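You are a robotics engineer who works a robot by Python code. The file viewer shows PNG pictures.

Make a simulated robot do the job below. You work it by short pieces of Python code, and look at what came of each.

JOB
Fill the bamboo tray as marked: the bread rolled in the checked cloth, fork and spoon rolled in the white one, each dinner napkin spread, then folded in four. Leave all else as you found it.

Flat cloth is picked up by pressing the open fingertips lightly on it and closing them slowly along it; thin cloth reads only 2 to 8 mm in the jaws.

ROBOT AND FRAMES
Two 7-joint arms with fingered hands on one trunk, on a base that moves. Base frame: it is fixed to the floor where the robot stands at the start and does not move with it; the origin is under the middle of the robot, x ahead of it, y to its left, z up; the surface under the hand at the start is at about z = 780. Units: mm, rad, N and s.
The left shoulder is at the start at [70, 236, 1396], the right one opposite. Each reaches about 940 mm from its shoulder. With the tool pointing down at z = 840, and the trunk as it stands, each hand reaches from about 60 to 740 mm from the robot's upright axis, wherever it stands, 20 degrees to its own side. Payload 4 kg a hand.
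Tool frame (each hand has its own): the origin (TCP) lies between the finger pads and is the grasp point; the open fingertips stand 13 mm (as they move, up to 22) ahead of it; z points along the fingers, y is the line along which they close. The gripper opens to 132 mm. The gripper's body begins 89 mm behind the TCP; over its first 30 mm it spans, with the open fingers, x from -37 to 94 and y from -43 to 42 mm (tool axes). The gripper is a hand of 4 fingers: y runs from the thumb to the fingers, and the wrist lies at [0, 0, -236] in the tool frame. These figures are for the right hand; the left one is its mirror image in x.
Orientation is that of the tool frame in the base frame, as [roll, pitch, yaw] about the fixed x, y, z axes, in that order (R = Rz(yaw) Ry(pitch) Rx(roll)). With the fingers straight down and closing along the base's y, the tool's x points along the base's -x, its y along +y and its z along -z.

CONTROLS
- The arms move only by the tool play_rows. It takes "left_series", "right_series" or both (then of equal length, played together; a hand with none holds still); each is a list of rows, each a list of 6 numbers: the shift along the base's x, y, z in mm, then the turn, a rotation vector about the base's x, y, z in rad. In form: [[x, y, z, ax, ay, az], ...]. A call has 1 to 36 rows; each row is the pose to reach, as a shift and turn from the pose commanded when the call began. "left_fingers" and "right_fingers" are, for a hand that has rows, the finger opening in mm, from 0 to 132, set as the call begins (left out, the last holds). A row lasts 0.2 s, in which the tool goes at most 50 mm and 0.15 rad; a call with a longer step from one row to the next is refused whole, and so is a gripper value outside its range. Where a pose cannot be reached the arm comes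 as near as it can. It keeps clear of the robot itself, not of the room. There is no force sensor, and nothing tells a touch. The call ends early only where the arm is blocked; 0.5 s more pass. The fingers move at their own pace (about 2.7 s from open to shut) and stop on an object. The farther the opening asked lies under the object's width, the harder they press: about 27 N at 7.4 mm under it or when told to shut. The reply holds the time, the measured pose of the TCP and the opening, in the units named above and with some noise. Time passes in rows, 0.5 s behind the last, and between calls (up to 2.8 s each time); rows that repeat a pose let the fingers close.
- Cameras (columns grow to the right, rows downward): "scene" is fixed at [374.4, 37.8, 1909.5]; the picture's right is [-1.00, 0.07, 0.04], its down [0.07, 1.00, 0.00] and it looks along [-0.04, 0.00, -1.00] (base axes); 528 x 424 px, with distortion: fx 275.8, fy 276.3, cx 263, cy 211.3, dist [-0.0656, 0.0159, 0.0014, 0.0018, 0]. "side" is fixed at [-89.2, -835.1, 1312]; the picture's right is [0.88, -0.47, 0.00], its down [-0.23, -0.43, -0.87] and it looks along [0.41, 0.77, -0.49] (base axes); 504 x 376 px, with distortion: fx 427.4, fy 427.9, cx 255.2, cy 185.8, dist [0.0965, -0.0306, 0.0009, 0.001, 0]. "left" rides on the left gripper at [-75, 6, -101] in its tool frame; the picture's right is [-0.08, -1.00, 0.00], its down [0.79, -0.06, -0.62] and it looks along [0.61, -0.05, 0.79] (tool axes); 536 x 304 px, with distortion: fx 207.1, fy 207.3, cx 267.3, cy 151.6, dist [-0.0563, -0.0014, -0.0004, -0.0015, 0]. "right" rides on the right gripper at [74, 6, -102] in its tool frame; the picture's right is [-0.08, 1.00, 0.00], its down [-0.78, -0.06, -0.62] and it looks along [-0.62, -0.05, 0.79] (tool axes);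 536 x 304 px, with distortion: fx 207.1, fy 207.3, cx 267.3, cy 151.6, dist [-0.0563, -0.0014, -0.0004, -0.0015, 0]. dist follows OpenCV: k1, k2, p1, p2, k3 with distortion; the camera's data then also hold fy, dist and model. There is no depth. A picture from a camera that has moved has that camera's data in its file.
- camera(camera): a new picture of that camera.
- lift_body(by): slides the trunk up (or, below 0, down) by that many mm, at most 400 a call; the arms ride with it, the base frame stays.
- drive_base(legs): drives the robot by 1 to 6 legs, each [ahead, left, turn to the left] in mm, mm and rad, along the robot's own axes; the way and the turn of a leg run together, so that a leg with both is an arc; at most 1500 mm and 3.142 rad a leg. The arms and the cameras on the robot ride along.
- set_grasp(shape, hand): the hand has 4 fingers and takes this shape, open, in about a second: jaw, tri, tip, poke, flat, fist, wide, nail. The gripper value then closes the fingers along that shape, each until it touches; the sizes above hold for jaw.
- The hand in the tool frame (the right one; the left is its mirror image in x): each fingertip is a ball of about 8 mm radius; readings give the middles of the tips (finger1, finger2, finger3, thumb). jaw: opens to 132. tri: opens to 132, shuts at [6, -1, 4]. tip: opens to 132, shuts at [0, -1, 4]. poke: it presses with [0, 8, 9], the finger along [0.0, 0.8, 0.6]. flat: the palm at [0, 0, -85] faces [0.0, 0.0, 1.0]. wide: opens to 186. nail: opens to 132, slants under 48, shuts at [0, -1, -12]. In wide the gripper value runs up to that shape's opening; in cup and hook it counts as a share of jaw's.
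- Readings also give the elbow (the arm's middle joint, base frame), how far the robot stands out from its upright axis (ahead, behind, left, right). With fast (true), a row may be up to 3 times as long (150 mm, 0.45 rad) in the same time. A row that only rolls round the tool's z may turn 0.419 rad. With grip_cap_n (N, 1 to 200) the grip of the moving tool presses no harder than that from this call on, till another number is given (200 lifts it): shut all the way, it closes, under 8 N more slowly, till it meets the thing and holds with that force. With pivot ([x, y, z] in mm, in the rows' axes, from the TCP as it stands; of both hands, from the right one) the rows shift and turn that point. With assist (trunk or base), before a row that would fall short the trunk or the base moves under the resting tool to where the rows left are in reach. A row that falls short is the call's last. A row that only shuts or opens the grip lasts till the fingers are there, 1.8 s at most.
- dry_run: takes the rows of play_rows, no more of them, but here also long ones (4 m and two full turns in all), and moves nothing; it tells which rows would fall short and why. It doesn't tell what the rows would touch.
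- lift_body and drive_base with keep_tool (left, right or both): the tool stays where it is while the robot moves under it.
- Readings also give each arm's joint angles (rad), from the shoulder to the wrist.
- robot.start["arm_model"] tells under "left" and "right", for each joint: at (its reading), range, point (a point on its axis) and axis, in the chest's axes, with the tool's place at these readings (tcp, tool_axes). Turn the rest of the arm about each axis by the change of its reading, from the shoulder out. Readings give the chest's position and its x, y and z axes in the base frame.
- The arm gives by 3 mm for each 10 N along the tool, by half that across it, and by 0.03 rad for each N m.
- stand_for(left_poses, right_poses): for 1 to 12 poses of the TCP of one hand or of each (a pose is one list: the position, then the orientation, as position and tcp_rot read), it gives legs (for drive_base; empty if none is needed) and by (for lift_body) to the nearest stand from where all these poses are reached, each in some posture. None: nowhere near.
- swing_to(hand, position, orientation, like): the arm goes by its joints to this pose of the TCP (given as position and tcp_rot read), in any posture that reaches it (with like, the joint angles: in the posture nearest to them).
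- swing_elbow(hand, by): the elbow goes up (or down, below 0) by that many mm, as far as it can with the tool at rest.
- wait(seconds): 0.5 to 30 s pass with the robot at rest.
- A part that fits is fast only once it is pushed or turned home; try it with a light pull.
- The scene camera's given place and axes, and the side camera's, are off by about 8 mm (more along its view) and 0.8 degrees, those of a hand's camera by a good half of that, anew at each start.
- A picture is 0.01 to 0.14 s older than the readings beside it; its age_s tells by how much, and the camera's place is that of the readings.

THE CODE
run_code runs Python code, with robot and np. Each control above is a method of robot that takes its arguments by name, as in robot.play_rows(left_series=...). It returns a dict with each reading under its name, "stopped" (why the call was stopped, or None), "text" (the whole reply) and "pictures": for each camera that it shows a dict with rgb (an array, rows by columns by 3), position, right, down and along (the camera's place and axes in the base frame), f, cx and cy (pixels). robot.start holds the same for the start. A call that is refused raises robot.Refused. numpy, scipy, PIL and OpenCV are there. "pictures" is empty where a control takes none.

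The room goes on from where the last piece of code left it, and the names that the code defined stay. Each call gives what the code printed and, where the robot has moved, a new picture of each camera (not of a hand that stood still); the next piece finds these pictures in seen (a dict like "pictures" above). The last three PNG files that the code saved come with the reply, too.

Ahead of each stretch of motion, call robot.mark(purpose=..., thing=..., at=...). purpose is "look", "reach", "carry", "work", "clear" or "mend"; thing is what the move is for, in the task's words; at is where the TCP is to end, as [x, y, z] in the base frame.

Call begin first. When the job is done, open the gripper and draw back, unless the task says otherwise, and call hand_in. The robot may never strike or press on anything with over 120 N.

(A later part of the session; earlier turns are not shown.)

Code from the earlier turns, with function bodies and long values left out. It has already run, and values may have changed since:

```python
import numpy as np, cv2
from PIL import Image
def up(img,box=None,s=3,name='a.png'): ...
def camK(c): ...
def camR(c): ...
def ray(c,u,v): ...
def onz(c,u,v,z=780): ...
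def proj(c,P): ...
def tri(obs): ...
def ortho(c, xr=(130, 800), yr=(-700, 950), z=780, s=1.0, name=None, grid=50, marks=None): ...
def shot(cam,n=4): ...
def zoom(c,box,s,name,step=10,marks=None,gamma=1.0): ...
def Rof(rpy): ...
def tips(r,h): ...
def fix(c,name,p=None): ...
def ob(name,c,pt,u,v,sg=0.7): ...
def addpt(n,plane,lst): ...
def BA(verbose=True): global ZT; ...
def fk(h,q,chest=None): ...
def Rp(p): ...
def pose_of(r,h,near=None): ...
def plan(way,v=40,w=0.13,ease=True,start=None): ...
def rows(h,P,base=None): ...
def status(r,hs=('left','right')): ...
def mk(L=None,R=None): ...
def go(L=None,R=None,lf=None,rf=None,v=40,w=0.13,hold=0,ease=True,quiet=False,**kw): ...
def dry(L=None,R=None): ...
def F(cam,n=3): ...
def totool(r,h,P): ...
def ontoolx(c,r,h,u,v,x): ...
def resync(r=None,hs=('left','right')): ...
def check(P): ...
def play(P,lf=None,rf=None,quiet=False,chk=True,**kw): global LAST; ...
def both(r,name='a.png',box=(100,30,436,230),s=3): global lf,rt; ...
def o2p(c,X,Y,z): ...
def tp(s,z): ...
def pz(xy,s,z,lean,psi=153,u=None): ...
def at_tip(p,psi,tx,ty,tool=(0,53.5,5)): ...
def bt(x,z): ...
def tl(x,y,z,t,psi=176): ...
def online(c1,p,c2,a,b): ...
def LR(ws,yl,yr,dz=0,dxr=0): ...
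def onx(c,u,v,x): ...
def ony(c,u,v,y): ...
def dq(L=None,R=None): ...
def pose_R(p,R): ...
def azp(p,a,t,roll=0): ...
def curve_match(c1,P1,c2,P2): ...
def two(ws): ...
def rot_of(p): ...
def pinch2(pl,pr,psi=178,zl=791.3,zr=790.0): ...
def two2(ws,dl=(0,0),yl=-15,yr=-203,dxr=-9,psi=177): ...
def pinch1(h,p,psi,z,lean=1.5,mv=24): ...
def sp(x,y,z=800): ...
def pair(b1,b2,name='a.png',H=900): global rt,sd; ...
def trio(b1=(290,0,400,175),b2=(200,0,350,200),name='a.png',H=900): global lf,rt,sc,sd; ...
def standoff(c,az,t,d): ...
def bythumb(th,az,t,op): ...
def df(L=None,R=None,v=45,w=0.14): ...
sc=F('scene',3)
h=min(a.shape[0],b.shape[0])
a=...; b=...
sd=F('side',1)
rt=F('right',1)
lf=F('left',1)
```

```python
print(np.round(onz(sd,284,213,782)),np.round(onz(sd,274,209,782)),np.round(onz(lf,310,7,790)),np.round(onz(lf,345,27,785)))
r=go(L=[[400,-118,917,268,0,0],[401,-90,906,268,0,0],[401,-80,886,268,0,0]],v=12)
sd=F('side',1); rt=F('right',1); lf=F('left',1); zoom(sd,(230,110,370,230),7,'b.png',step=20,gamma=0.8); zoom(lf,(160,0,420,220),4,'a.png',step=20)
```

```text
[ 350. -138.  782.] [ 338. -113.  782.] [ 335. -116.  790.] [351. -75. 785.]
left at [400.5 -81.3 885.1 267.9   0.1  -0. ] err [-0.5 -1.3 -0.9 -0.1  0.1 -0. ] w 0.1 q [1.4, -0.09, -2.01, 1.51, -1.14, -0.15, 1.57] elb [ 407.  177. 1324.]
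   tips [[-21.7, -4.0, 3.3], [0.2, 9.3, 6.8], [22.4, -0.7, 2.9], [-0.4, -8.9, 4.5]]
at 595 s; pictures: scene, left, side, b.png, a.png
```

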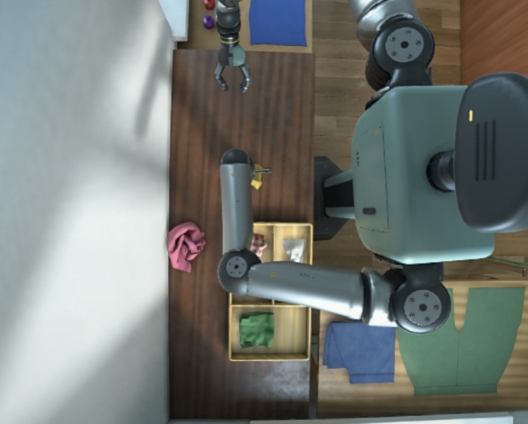

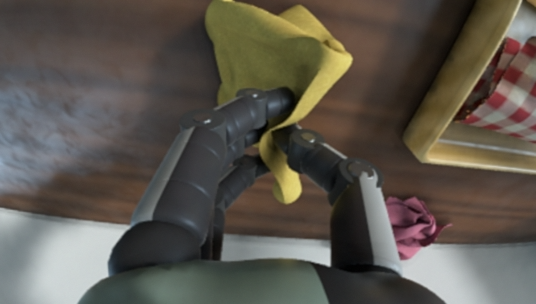

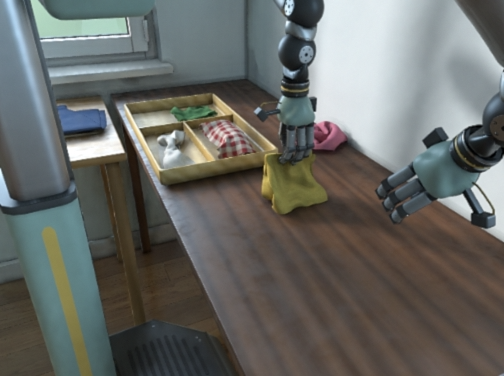

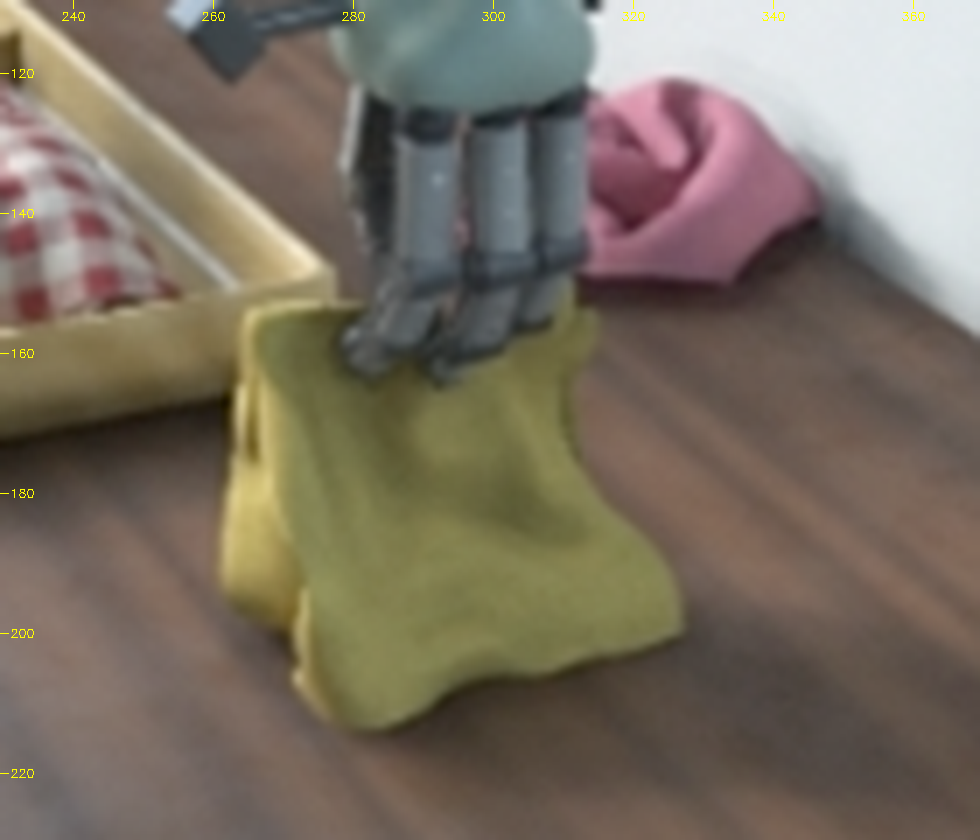

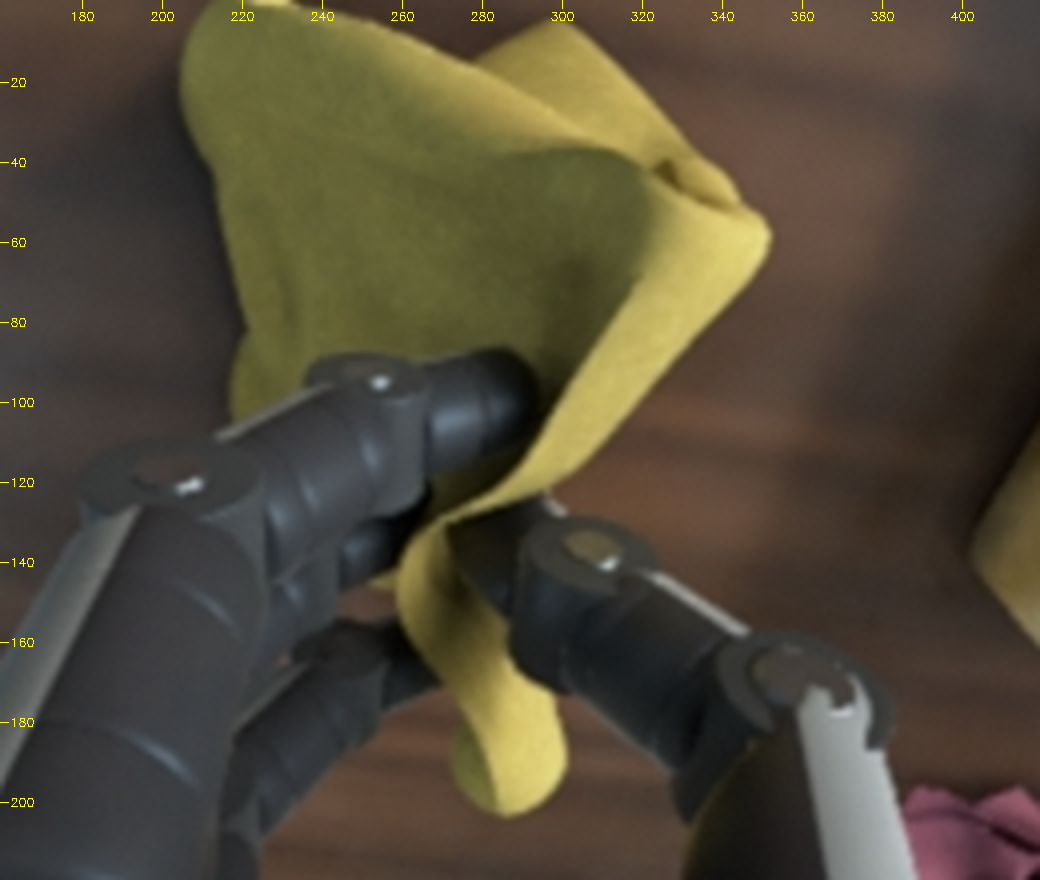

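```python
robot.mark(purpose='carry',thing='yellow dinner napkin',at=[405,-90,1010])
r=go(L=[[401,-88,955,262,0,0],[405,-90,1005,178,-3,0]],v=22,w=0.12)
```

```text
left at [ 406.7  -90.  1005.1  178.    -2.7   -0.2] err [ 1.7 -0.   0.1  0.   0.3 -0.2] w 0.1 q [1.77, -0.08, -2.02, 1.76, -1.03, 0.09, 0.22] elb [ 408.  179. 1450.]
   tips [[-21.7, -4.0, 3.3], [0.2, 9.3, 6.8], [22.4, -0.7, 2.9], [-0.4, -7.4, 2.9]]
at 599 s; pictures: scene, left, side
```

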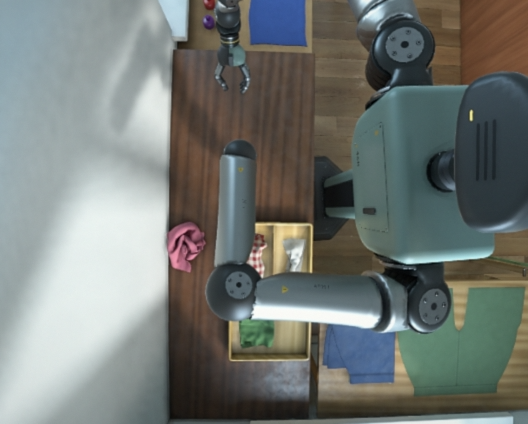

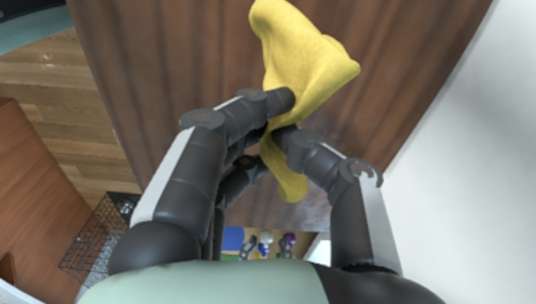

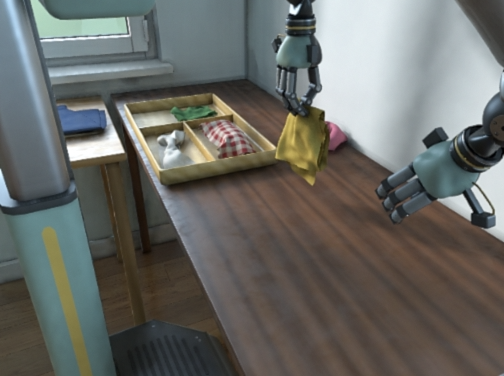

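```python
sd=F('side',2); rt=F('right',3); lf=F('left',2)
a=zoom(sd,(270,85,345,185),9,None,step=10,gamma=0.75); b=zoom(rt,(245,135,335,245),8.2,None,step=10,gamma=0.7)
h=min(a.shape[0],b.shape[0]); Image.fromarray(np.hstack([a[:h],b[:h]])).save('a.png')
zoom(lf,(200,0,400,220),4,'b.png',step=20)
```

```text
at 600 s; pictures: a.png, b.png
```

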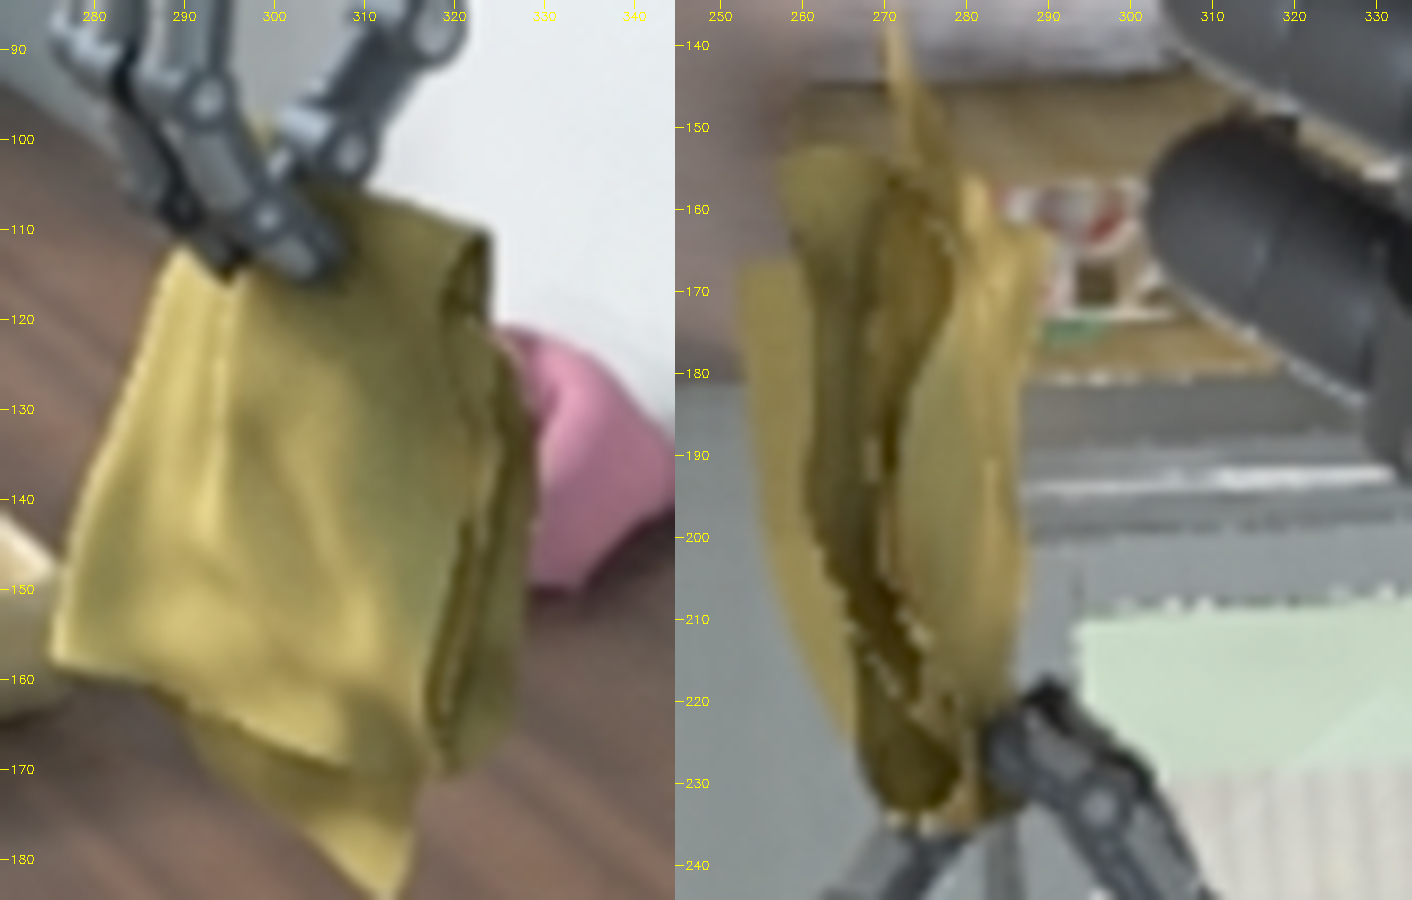

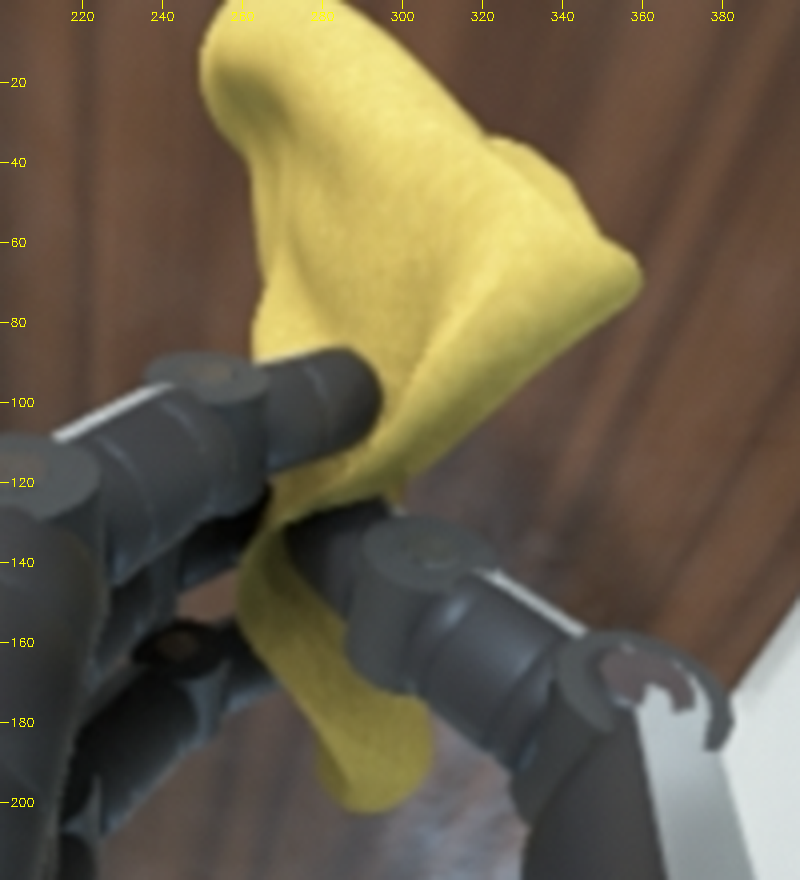

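```python
b=[[400,150,1020,215,-8,0],[370,450,1020,255,0,0],[292,585,1005,266,18,0],[266,615,975,266,33,0]]
c=[[264,612,935,266,34,0],[262,588,892,266,34,0],[258,538,838,266,30,0],[255,501,809,266,20,0]]
print(df(L=b+c))
robot.mark(purpose='carry',thing='yellow dinner napkin',at=[255,501,809])
r=go(L=b,v=36)
```

```text
('OK', 26)
left at [267.  615.  975.1 266.1  33.2   0. ] err [1.  0.  0.1 0.1 0.2 0. ] w 0.1 q [1.4, 1.67, -1.96, 2.1, -1.34, -0.79, 0.43] elb [  62.  583. 1382.]
   tips [[-21.7, -4.0, 3.3], [0.2, 9.3, 6.8], [22.4, -0.7, 2.9], [-0.4, -7.4, 2.9]]
at 606 s; pictures: scene, left, side
```

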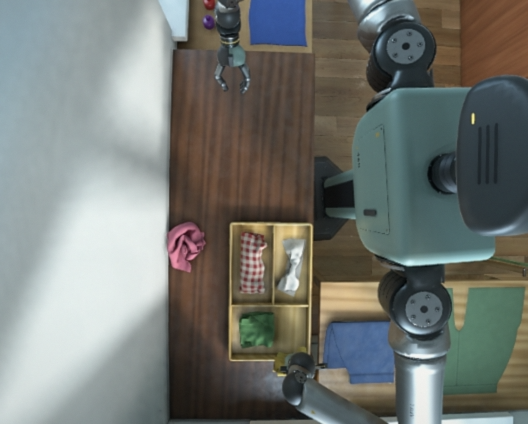

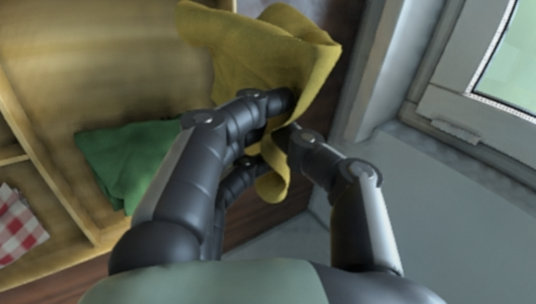

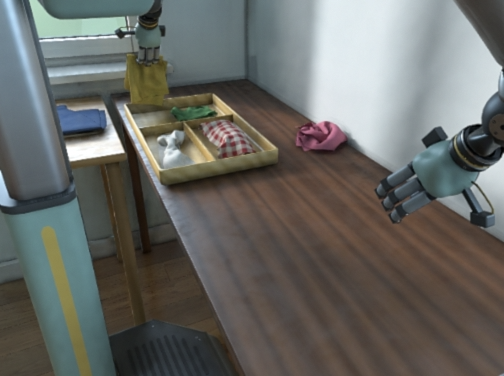

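```python
sd=F('side',2); lf=F('left',2); sc=F('scene',2)
zoom(sd,(110,20,230,135),8,'a.png',step=20,gamma=0.85)
zoom(lf,(0,0,536,304),2,'b.png',step=40)
ortho(sc,(130,520),(420,800),830,2.4,'c.png')
```

```text
at 606 s; pictures: a.png, b.png, c.png
```

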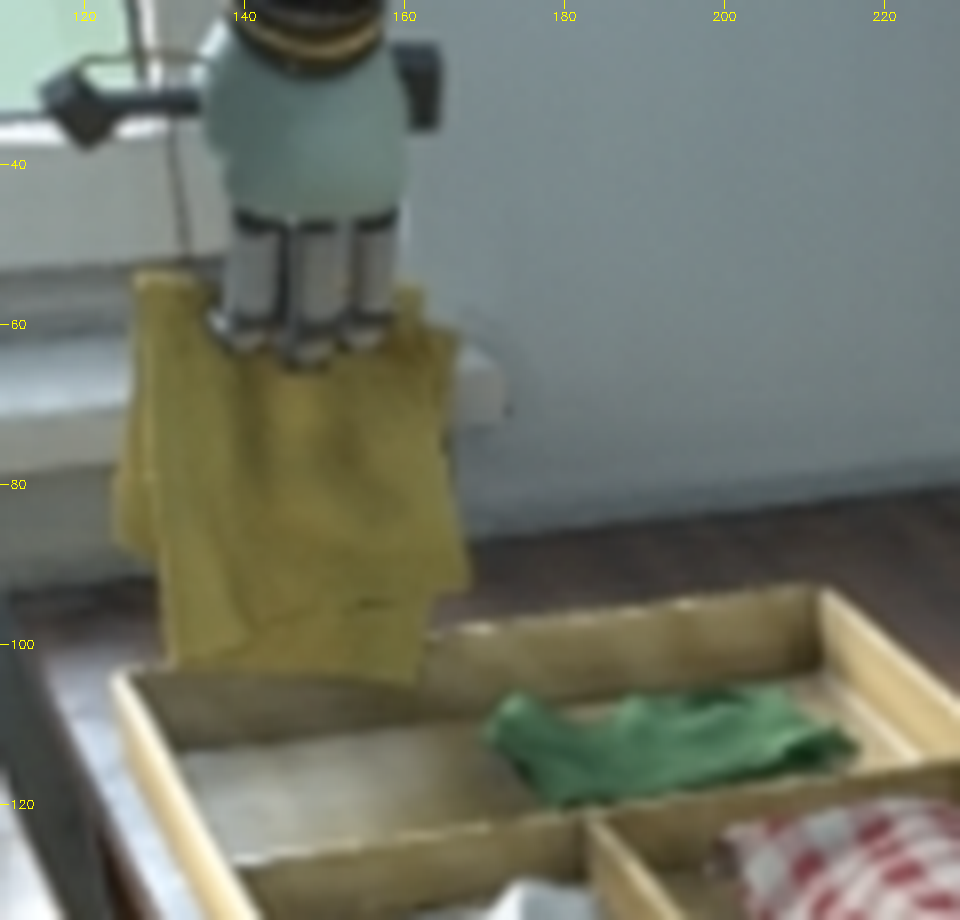

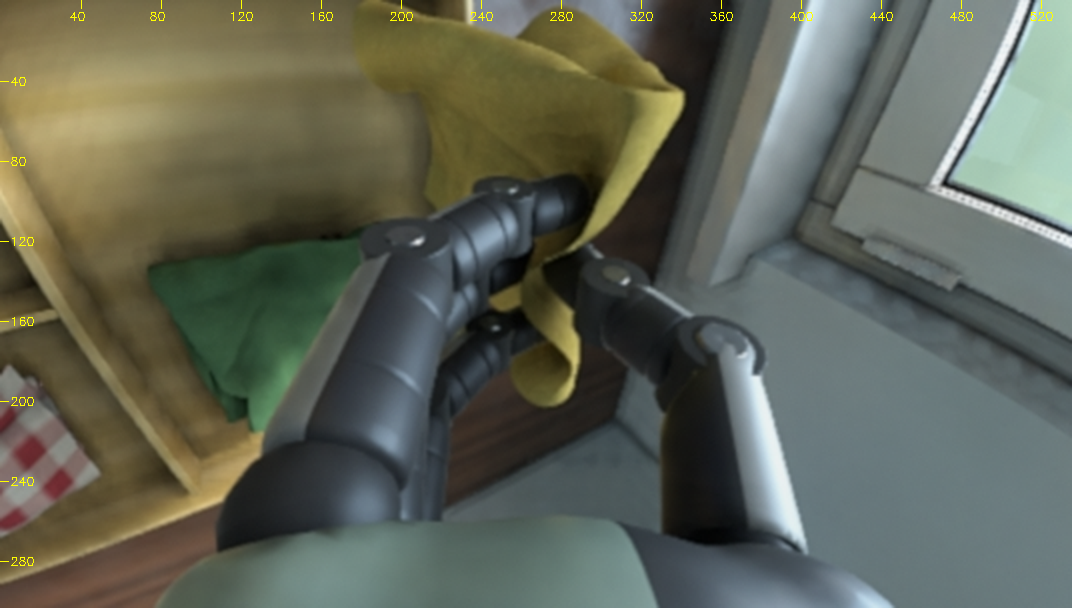

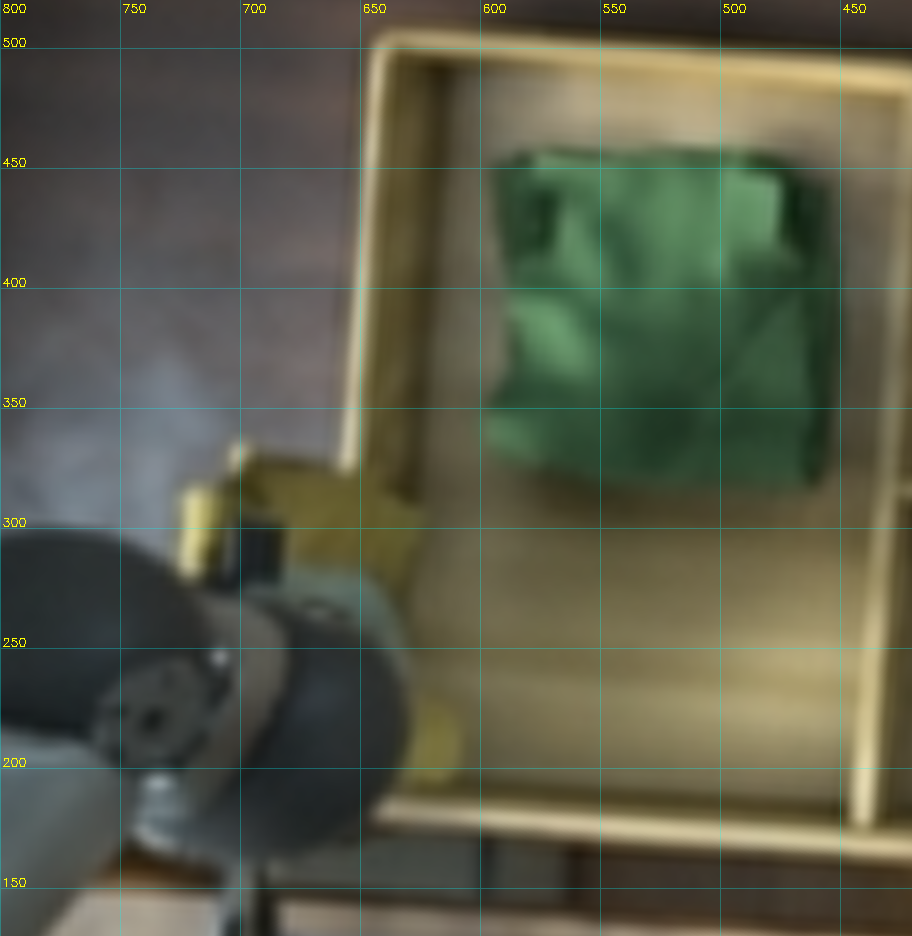

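```python
c=[[269,648,950,266,33,0],[267,632,918,266,34,0],[263,586,876,266,34,0],[259,536,834,266,30,0],[256,502,810,266,20,0]]
print(df(L=c))
r=go(L=c,v=[16,14,18,18,12])
sd=F('side',2); lf=F('left',2); sc=F('scene',2)
zoom(sd,(110,50,230,150),8,'a.png',step=20,gamma=0.85)
zoom(lf,(0,0,536,304),2,'b.png',step=40)
ortho(sc,(150,520),(400,720),795,2.6,'c.png')
```

```text
('OK', 7)
left at [256.8 502.3 809.9 266.   20.1   0.3] err [ 0.8  0.3 -0.1 -0.   0.1  0.3] w 0.1 q [1.07, 1.32, -2.1, 1.92, -0.8, -0.72, 0.45] elb [ 161.  563. 1331.]
   tips [[-21.7, -4.0, 3.3], [0.2, 9.3, 6.8], [22.4, -0.7, 2.9], [-0.4, -7.4, 2.9]]
at 610 s; pictures: scene, left, side, a.png, b.png, c.png
```

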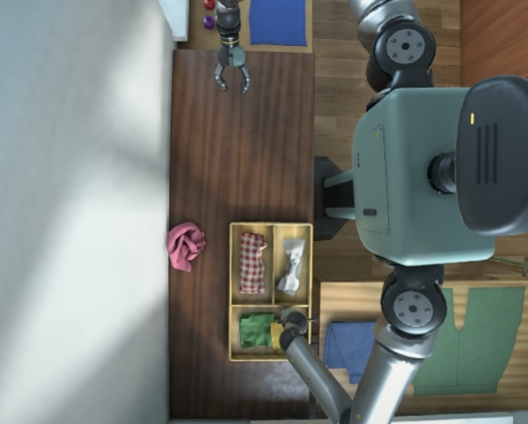

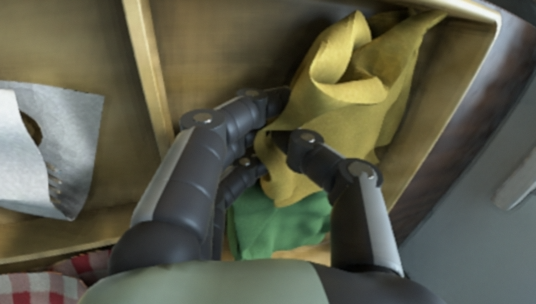

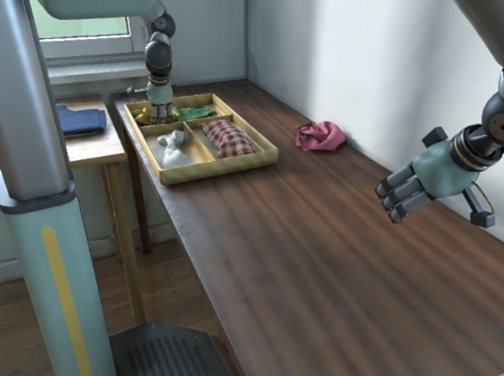

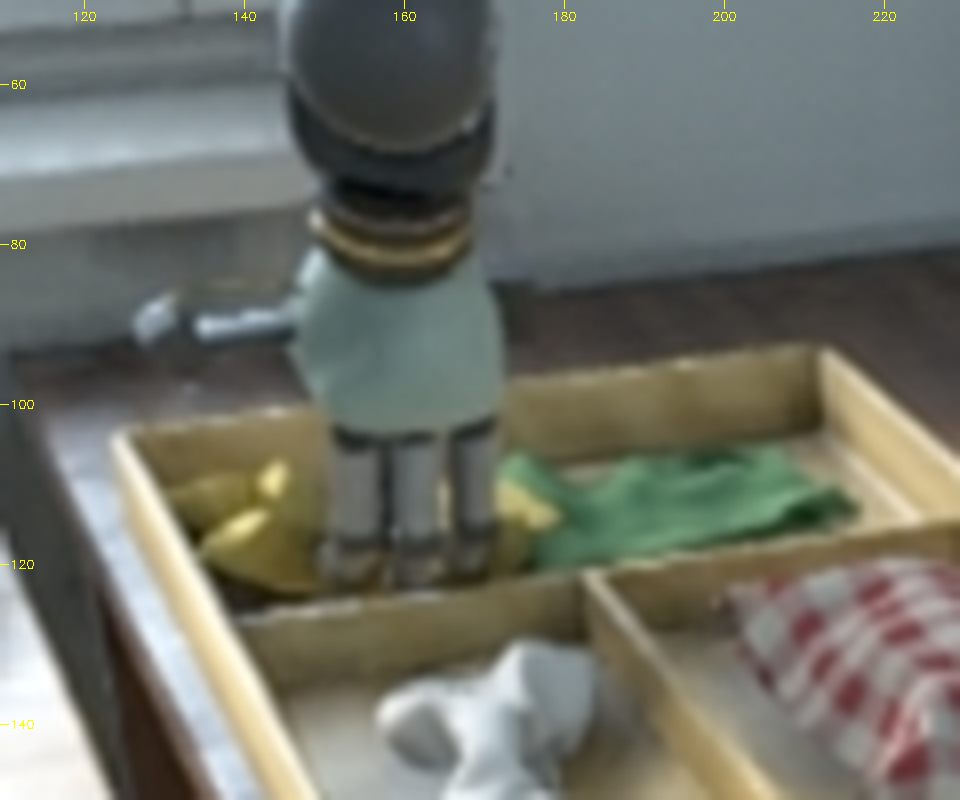

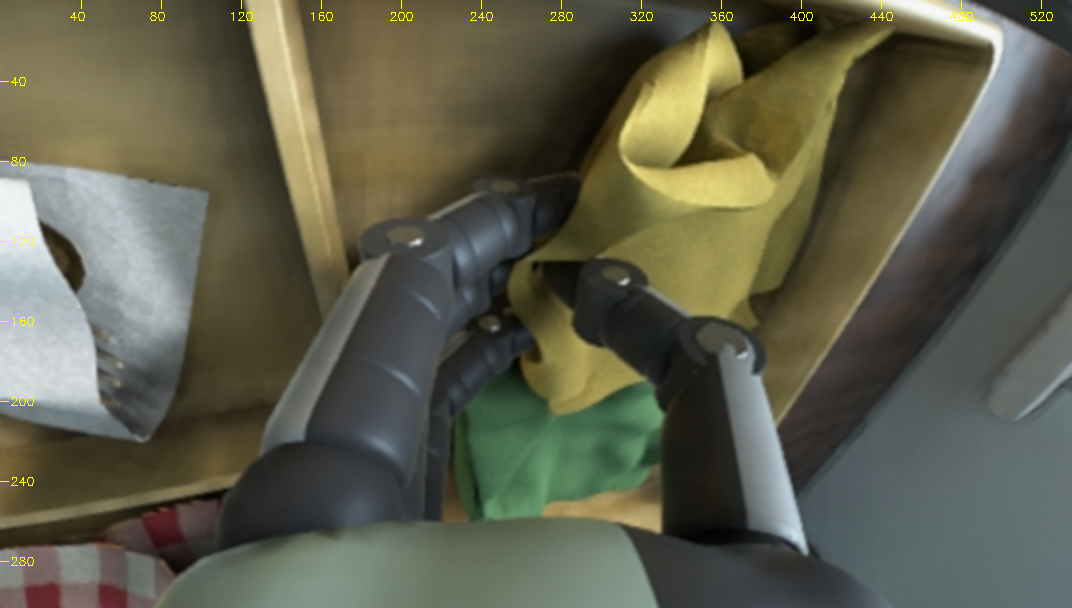

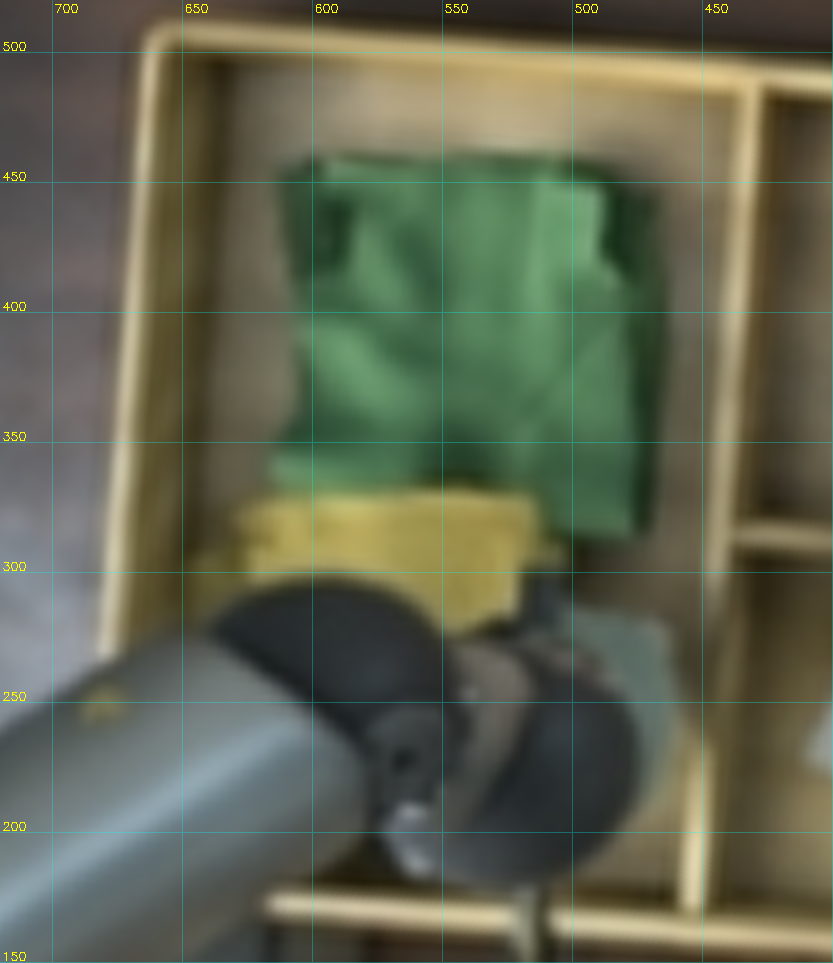

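```python
robot.mark(purpose='clear',thing='yellow dinner napkin',at=[256,500,880])
r=go(L=[[256,503,807,266,19,0]],v=6,lf=28,hold=3)
lf=F('left',2); sd=F('side',2)
zoom(lf,(120,0,520,260),2.7,'b.png',step=40); zoom(sd,(110,70,230,150),8,'a.png',step=20,gamma=0.85)
```

```text
left at [256.5 502.  806.9 266.1  19.    0. ] err [ 0.5 -1.  -0.1  0.1  0.   0. ] w 27.5 q [1.07, 1.33, -2.11, 1.91, -0.76, -0.7, 0.42] elb [ 160.  567. 1328.]
   tips [[-23.4, 22.4, 5.1], [0.0, 21.6, 5.1], [23.4, 21.2, 4.2], [-0.5, -24.7, 3.1]]
at 611 s; pictures: scene, left, side, b.png, a.png
```

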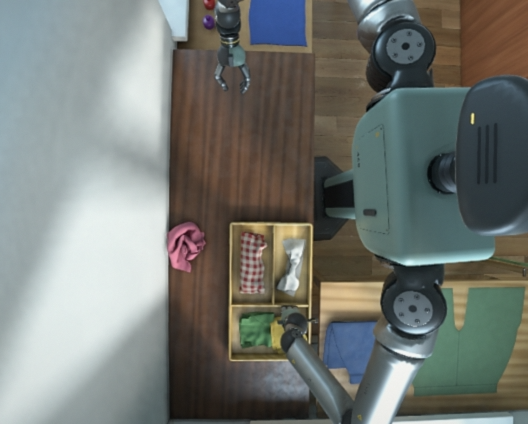

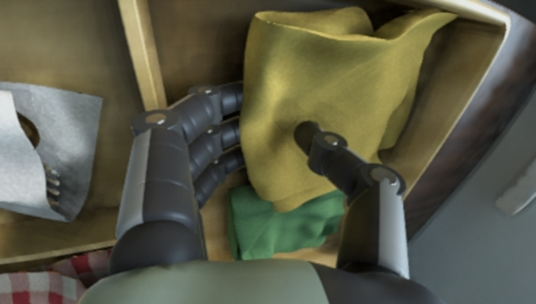

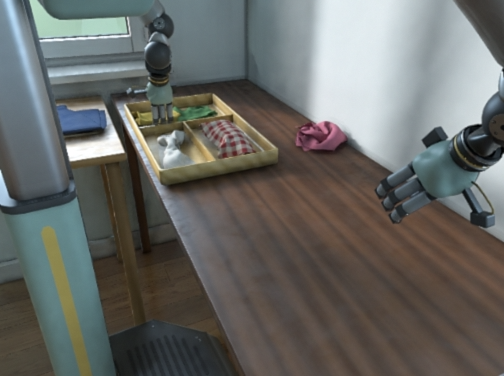

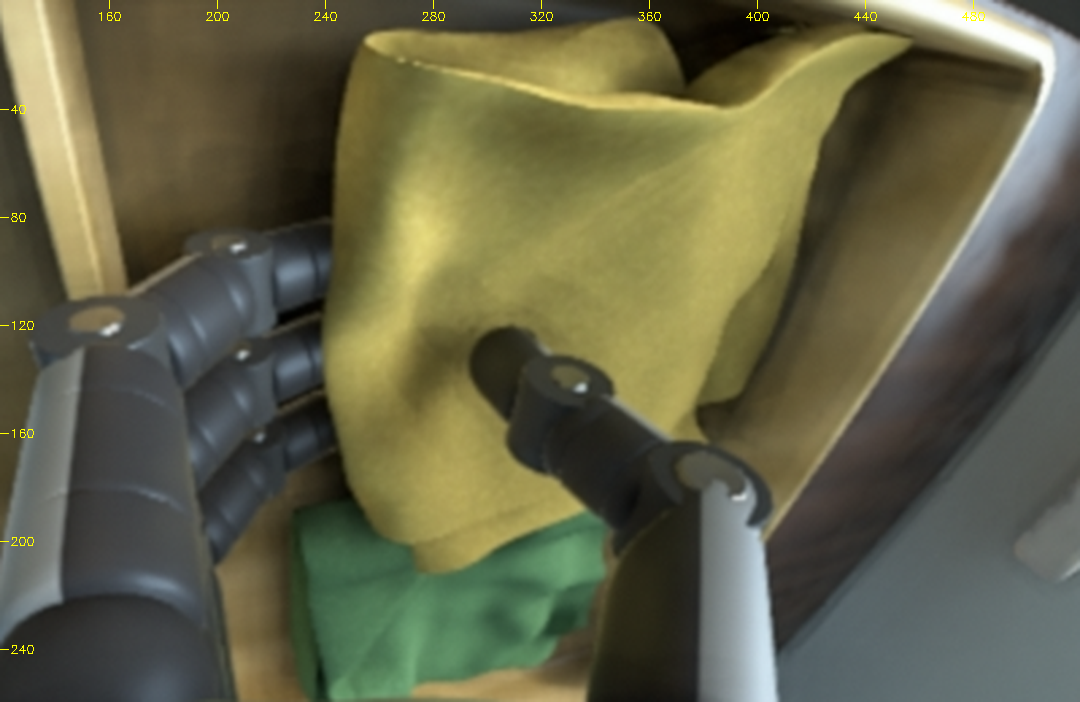

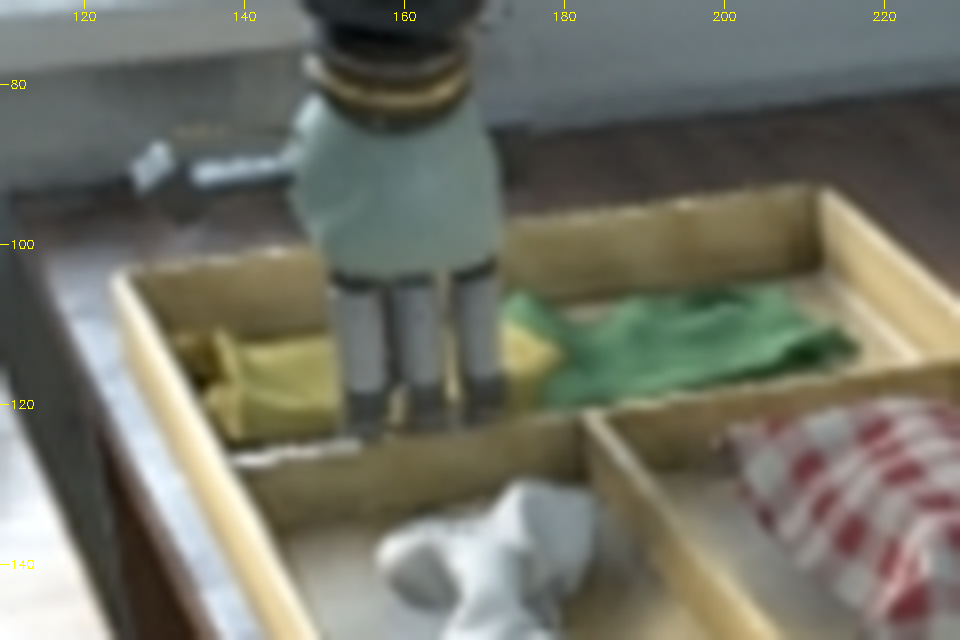

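```python
r=go(L=[[256,499,818,266,16,0],[256,484,836,266,12,0],[262,490,875,266,4,0],[275,530,900,266,0,0]],v=[6,10,20,24],lf=34)
lf=F('left',3); sd=F('side',3); sc=F('scene',3)
zoom(lf,(100,0,500,240),2.7,'b.png',step=40); zoom(sd,(110,70,230,150),8,'a.png',step=20,gamma=0.85)
ortho(sc,(150,520),(400,720),795,2.6,'c.png')
```

```text
left at [276.6 532.2 899.4 266.    0.3   0.2] err [ 1.6  2.2 -0.6 -0.   0.3  0.2] w 33.1 q [1.22, 1.68, -1.9, 1.93, -0.92, -0.19, 0.11] elb [  58.  582. 1390.]
   tips [[-23.6, 24.8, 5.5], [-0.4, 24.5, 4.5], [23.0, 25.4, 4.1], [-0.2, -27.0, 4.2]]
at 614 s; pictures: scene, left, side, b.png, a.png, c.png
```

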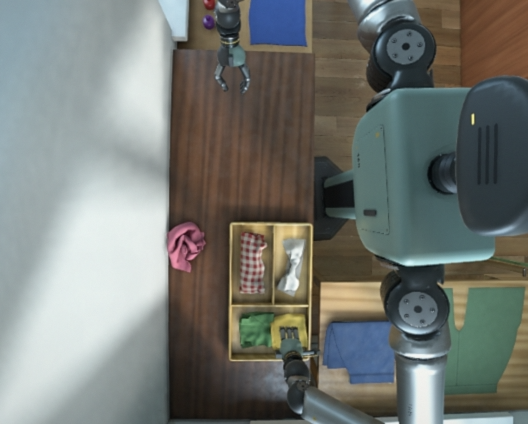

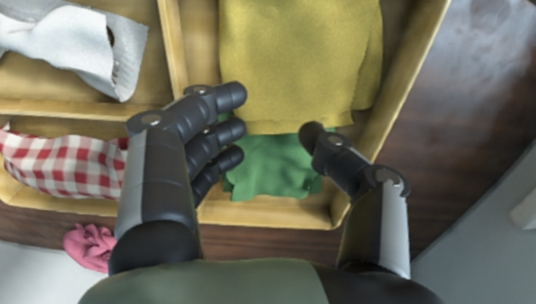

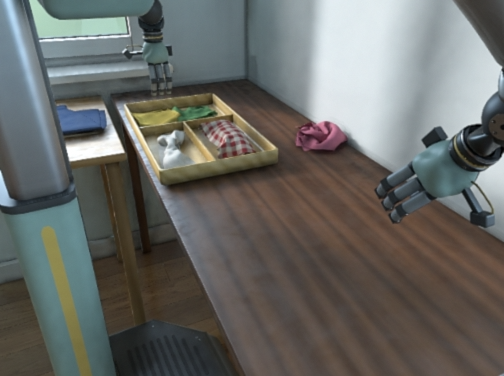

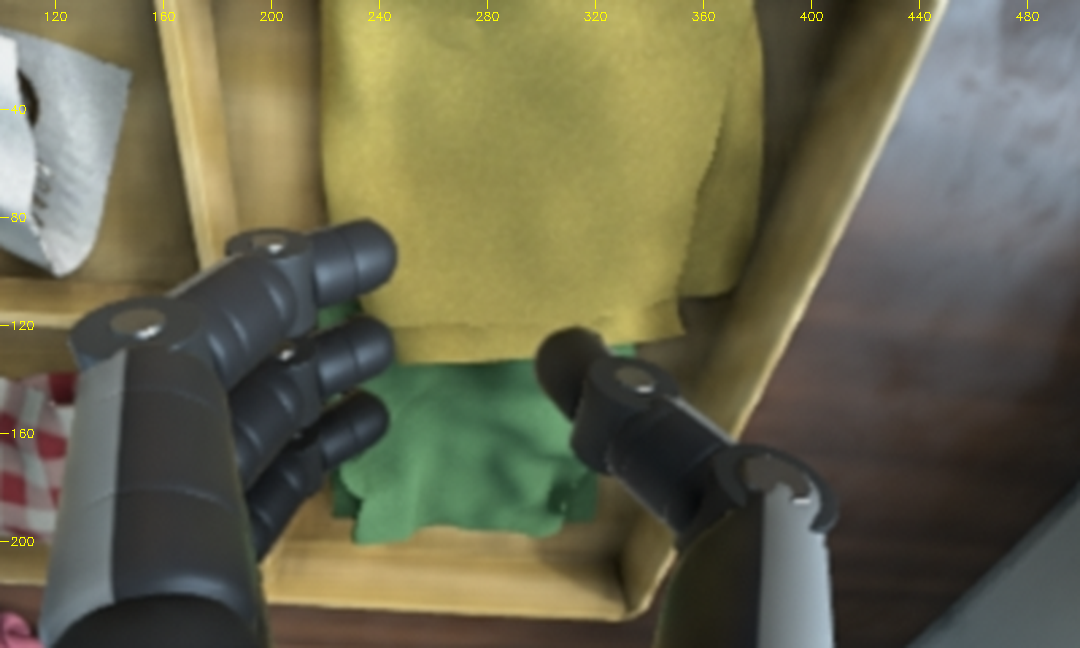

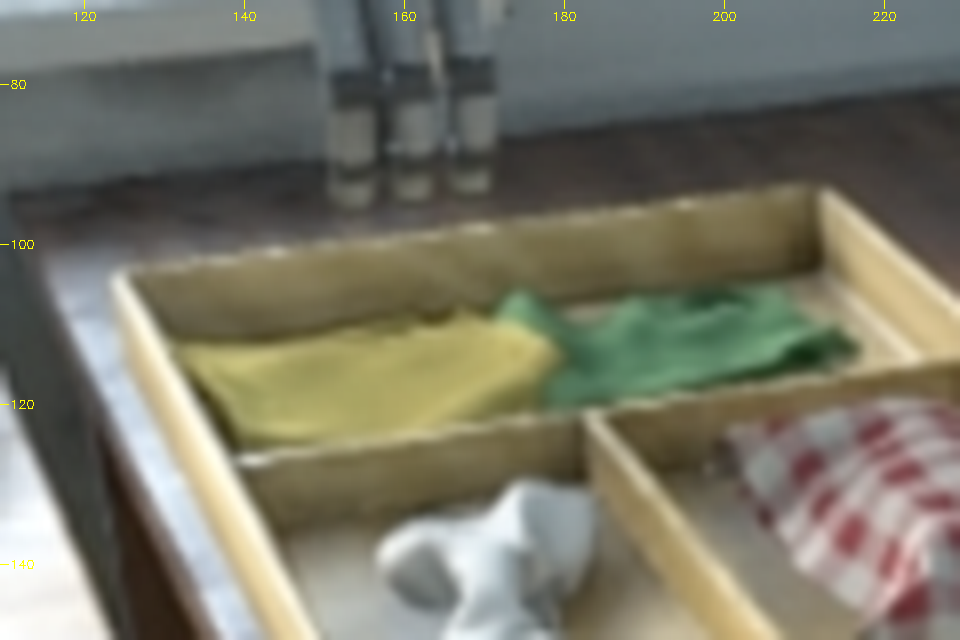

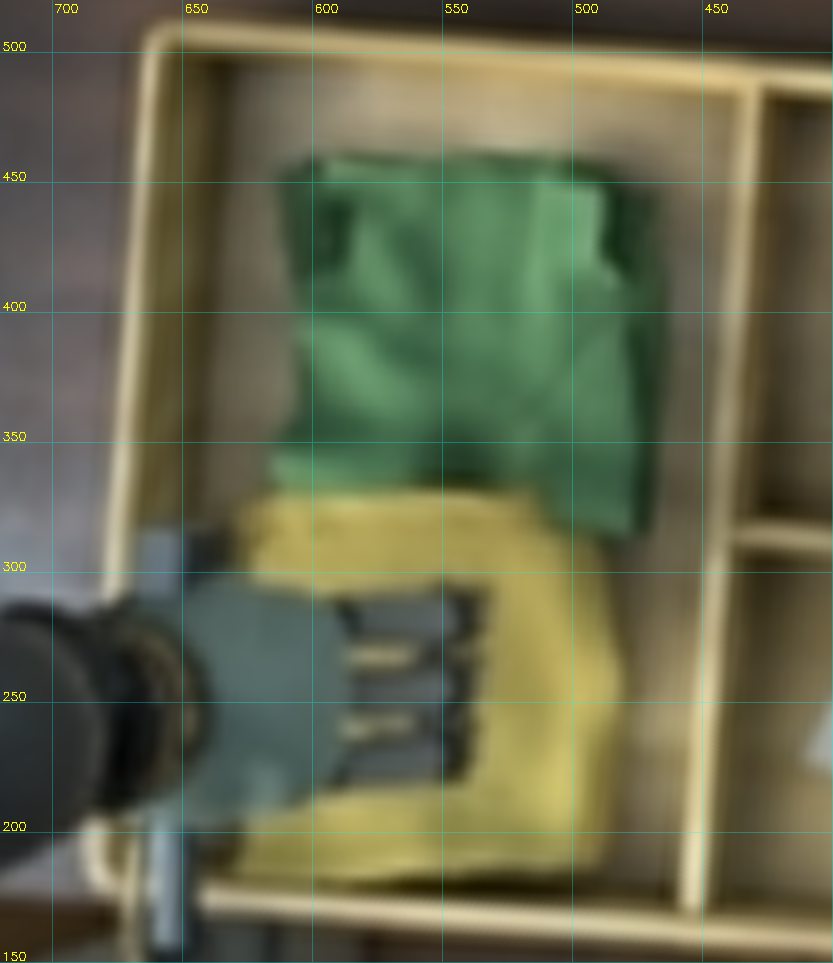

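```python
for nm,p,z in [('outer top',(351,110),797),('inner top',(353,124),795),('inner low',(372,109),790)]: print(nm,np.round(onz(lf,*p,z)))
sd=F('side',6); sc=F('scene',6); lf=F('left',6)
ortho(sc,(550,760),(50,320),800,4,'a.png')
zoom(sd,(288,112,352,158),16,'b.png',step=10)
zoom(lf,(55,215,125,280),12,'c.png',step=10)
```

```text
outer top [308. 624. 797.]
inner top [327. 632. 795.]
inner low [310. 652. 790.]
at 614 s; pictures: a.png, b.png, c.png
```

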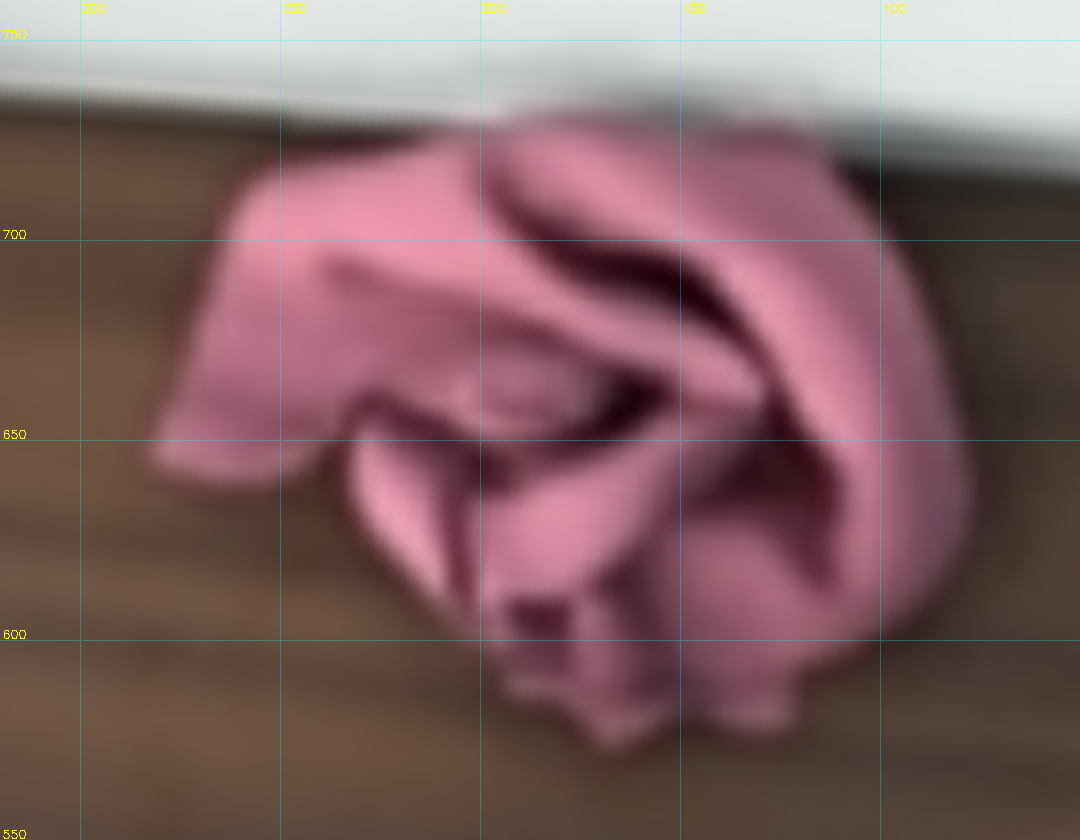

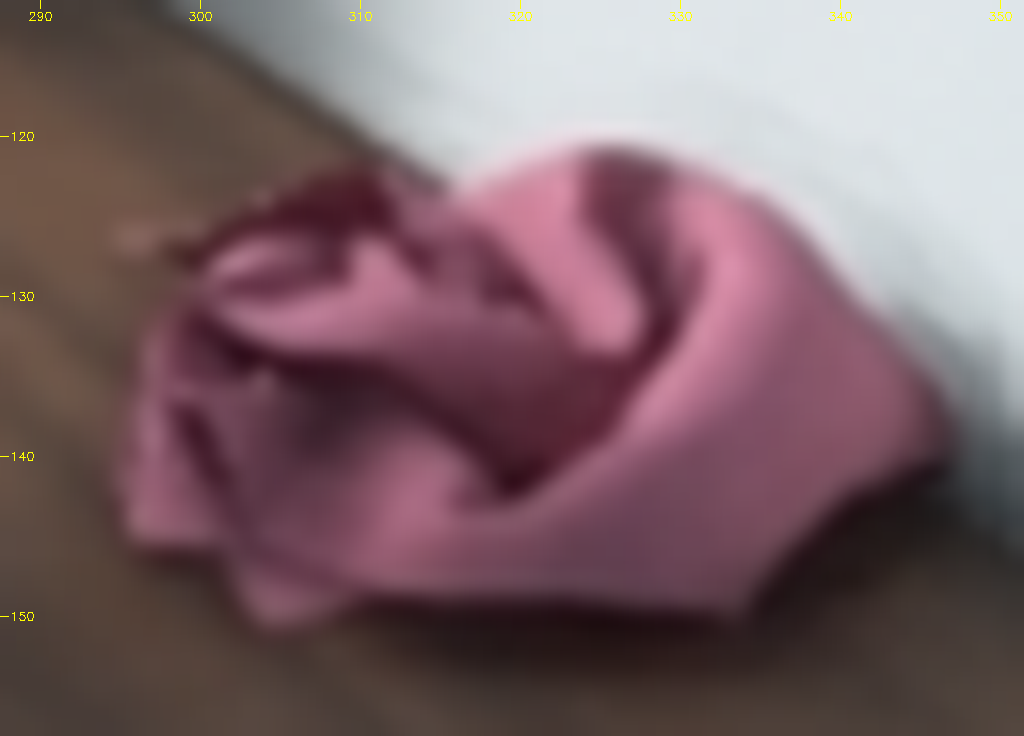

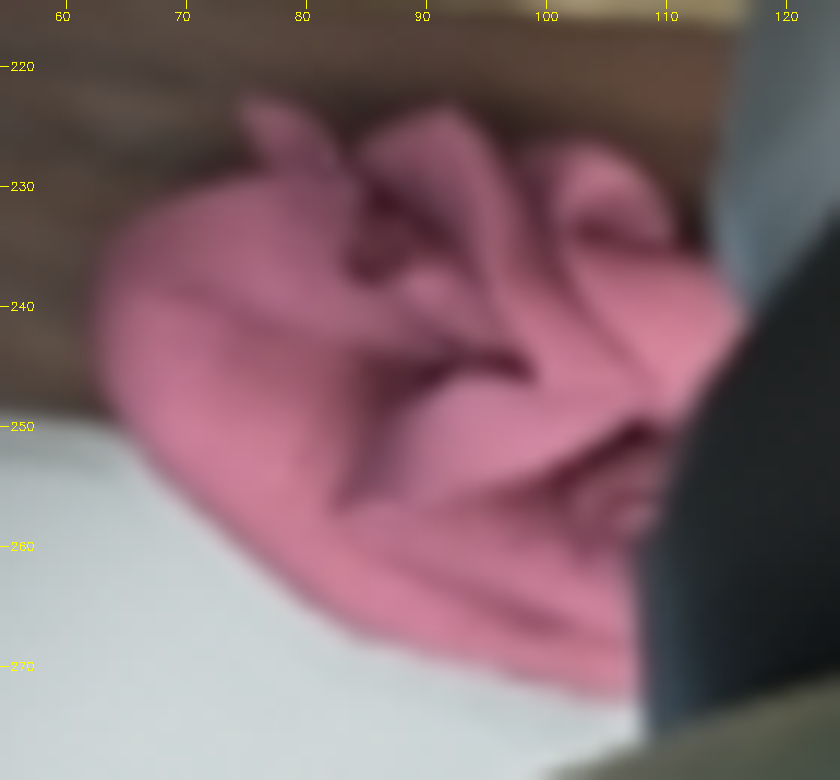

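```python
robot.mark(purpose='reach',thing='pink dinner napkin',at=[650,262,805])
Lw=[[440,450,925,222,0,-2],[625,305,880,178,0,-8]]
print(df(L=Lw))
r=go(L=Lw,v=42,w=0.145,lf=40)
lf0=lf; lf=F('left',5); sc=F('scene',4)
zoom(lf,(170,60,410,260),4.4,'a.png',step=20)
ortho(sc,(150,520),(400,720),795,2.6,'c.png')
```

```text
('OK', 12)
left at [626.3 304.2 882.2 177.8   0.1  -8.1] err [ 1.3 -0.8  2.2 -0.2  0.1 -0.1] w 38.5 q [1.37, 0.64, -1.91, 1.21, -0.96, -0.07, -1.02] elb [ 358.  421. 1327.]
   tips [[-23.2, 27.7, 5.7], [-0.4, 28.2, 5.5], [22.8, 28.0, 5.8], [-0.1, -28.9, 3.2]]
at 617 s; pictures: scene, left, side, a.png, c.png
```

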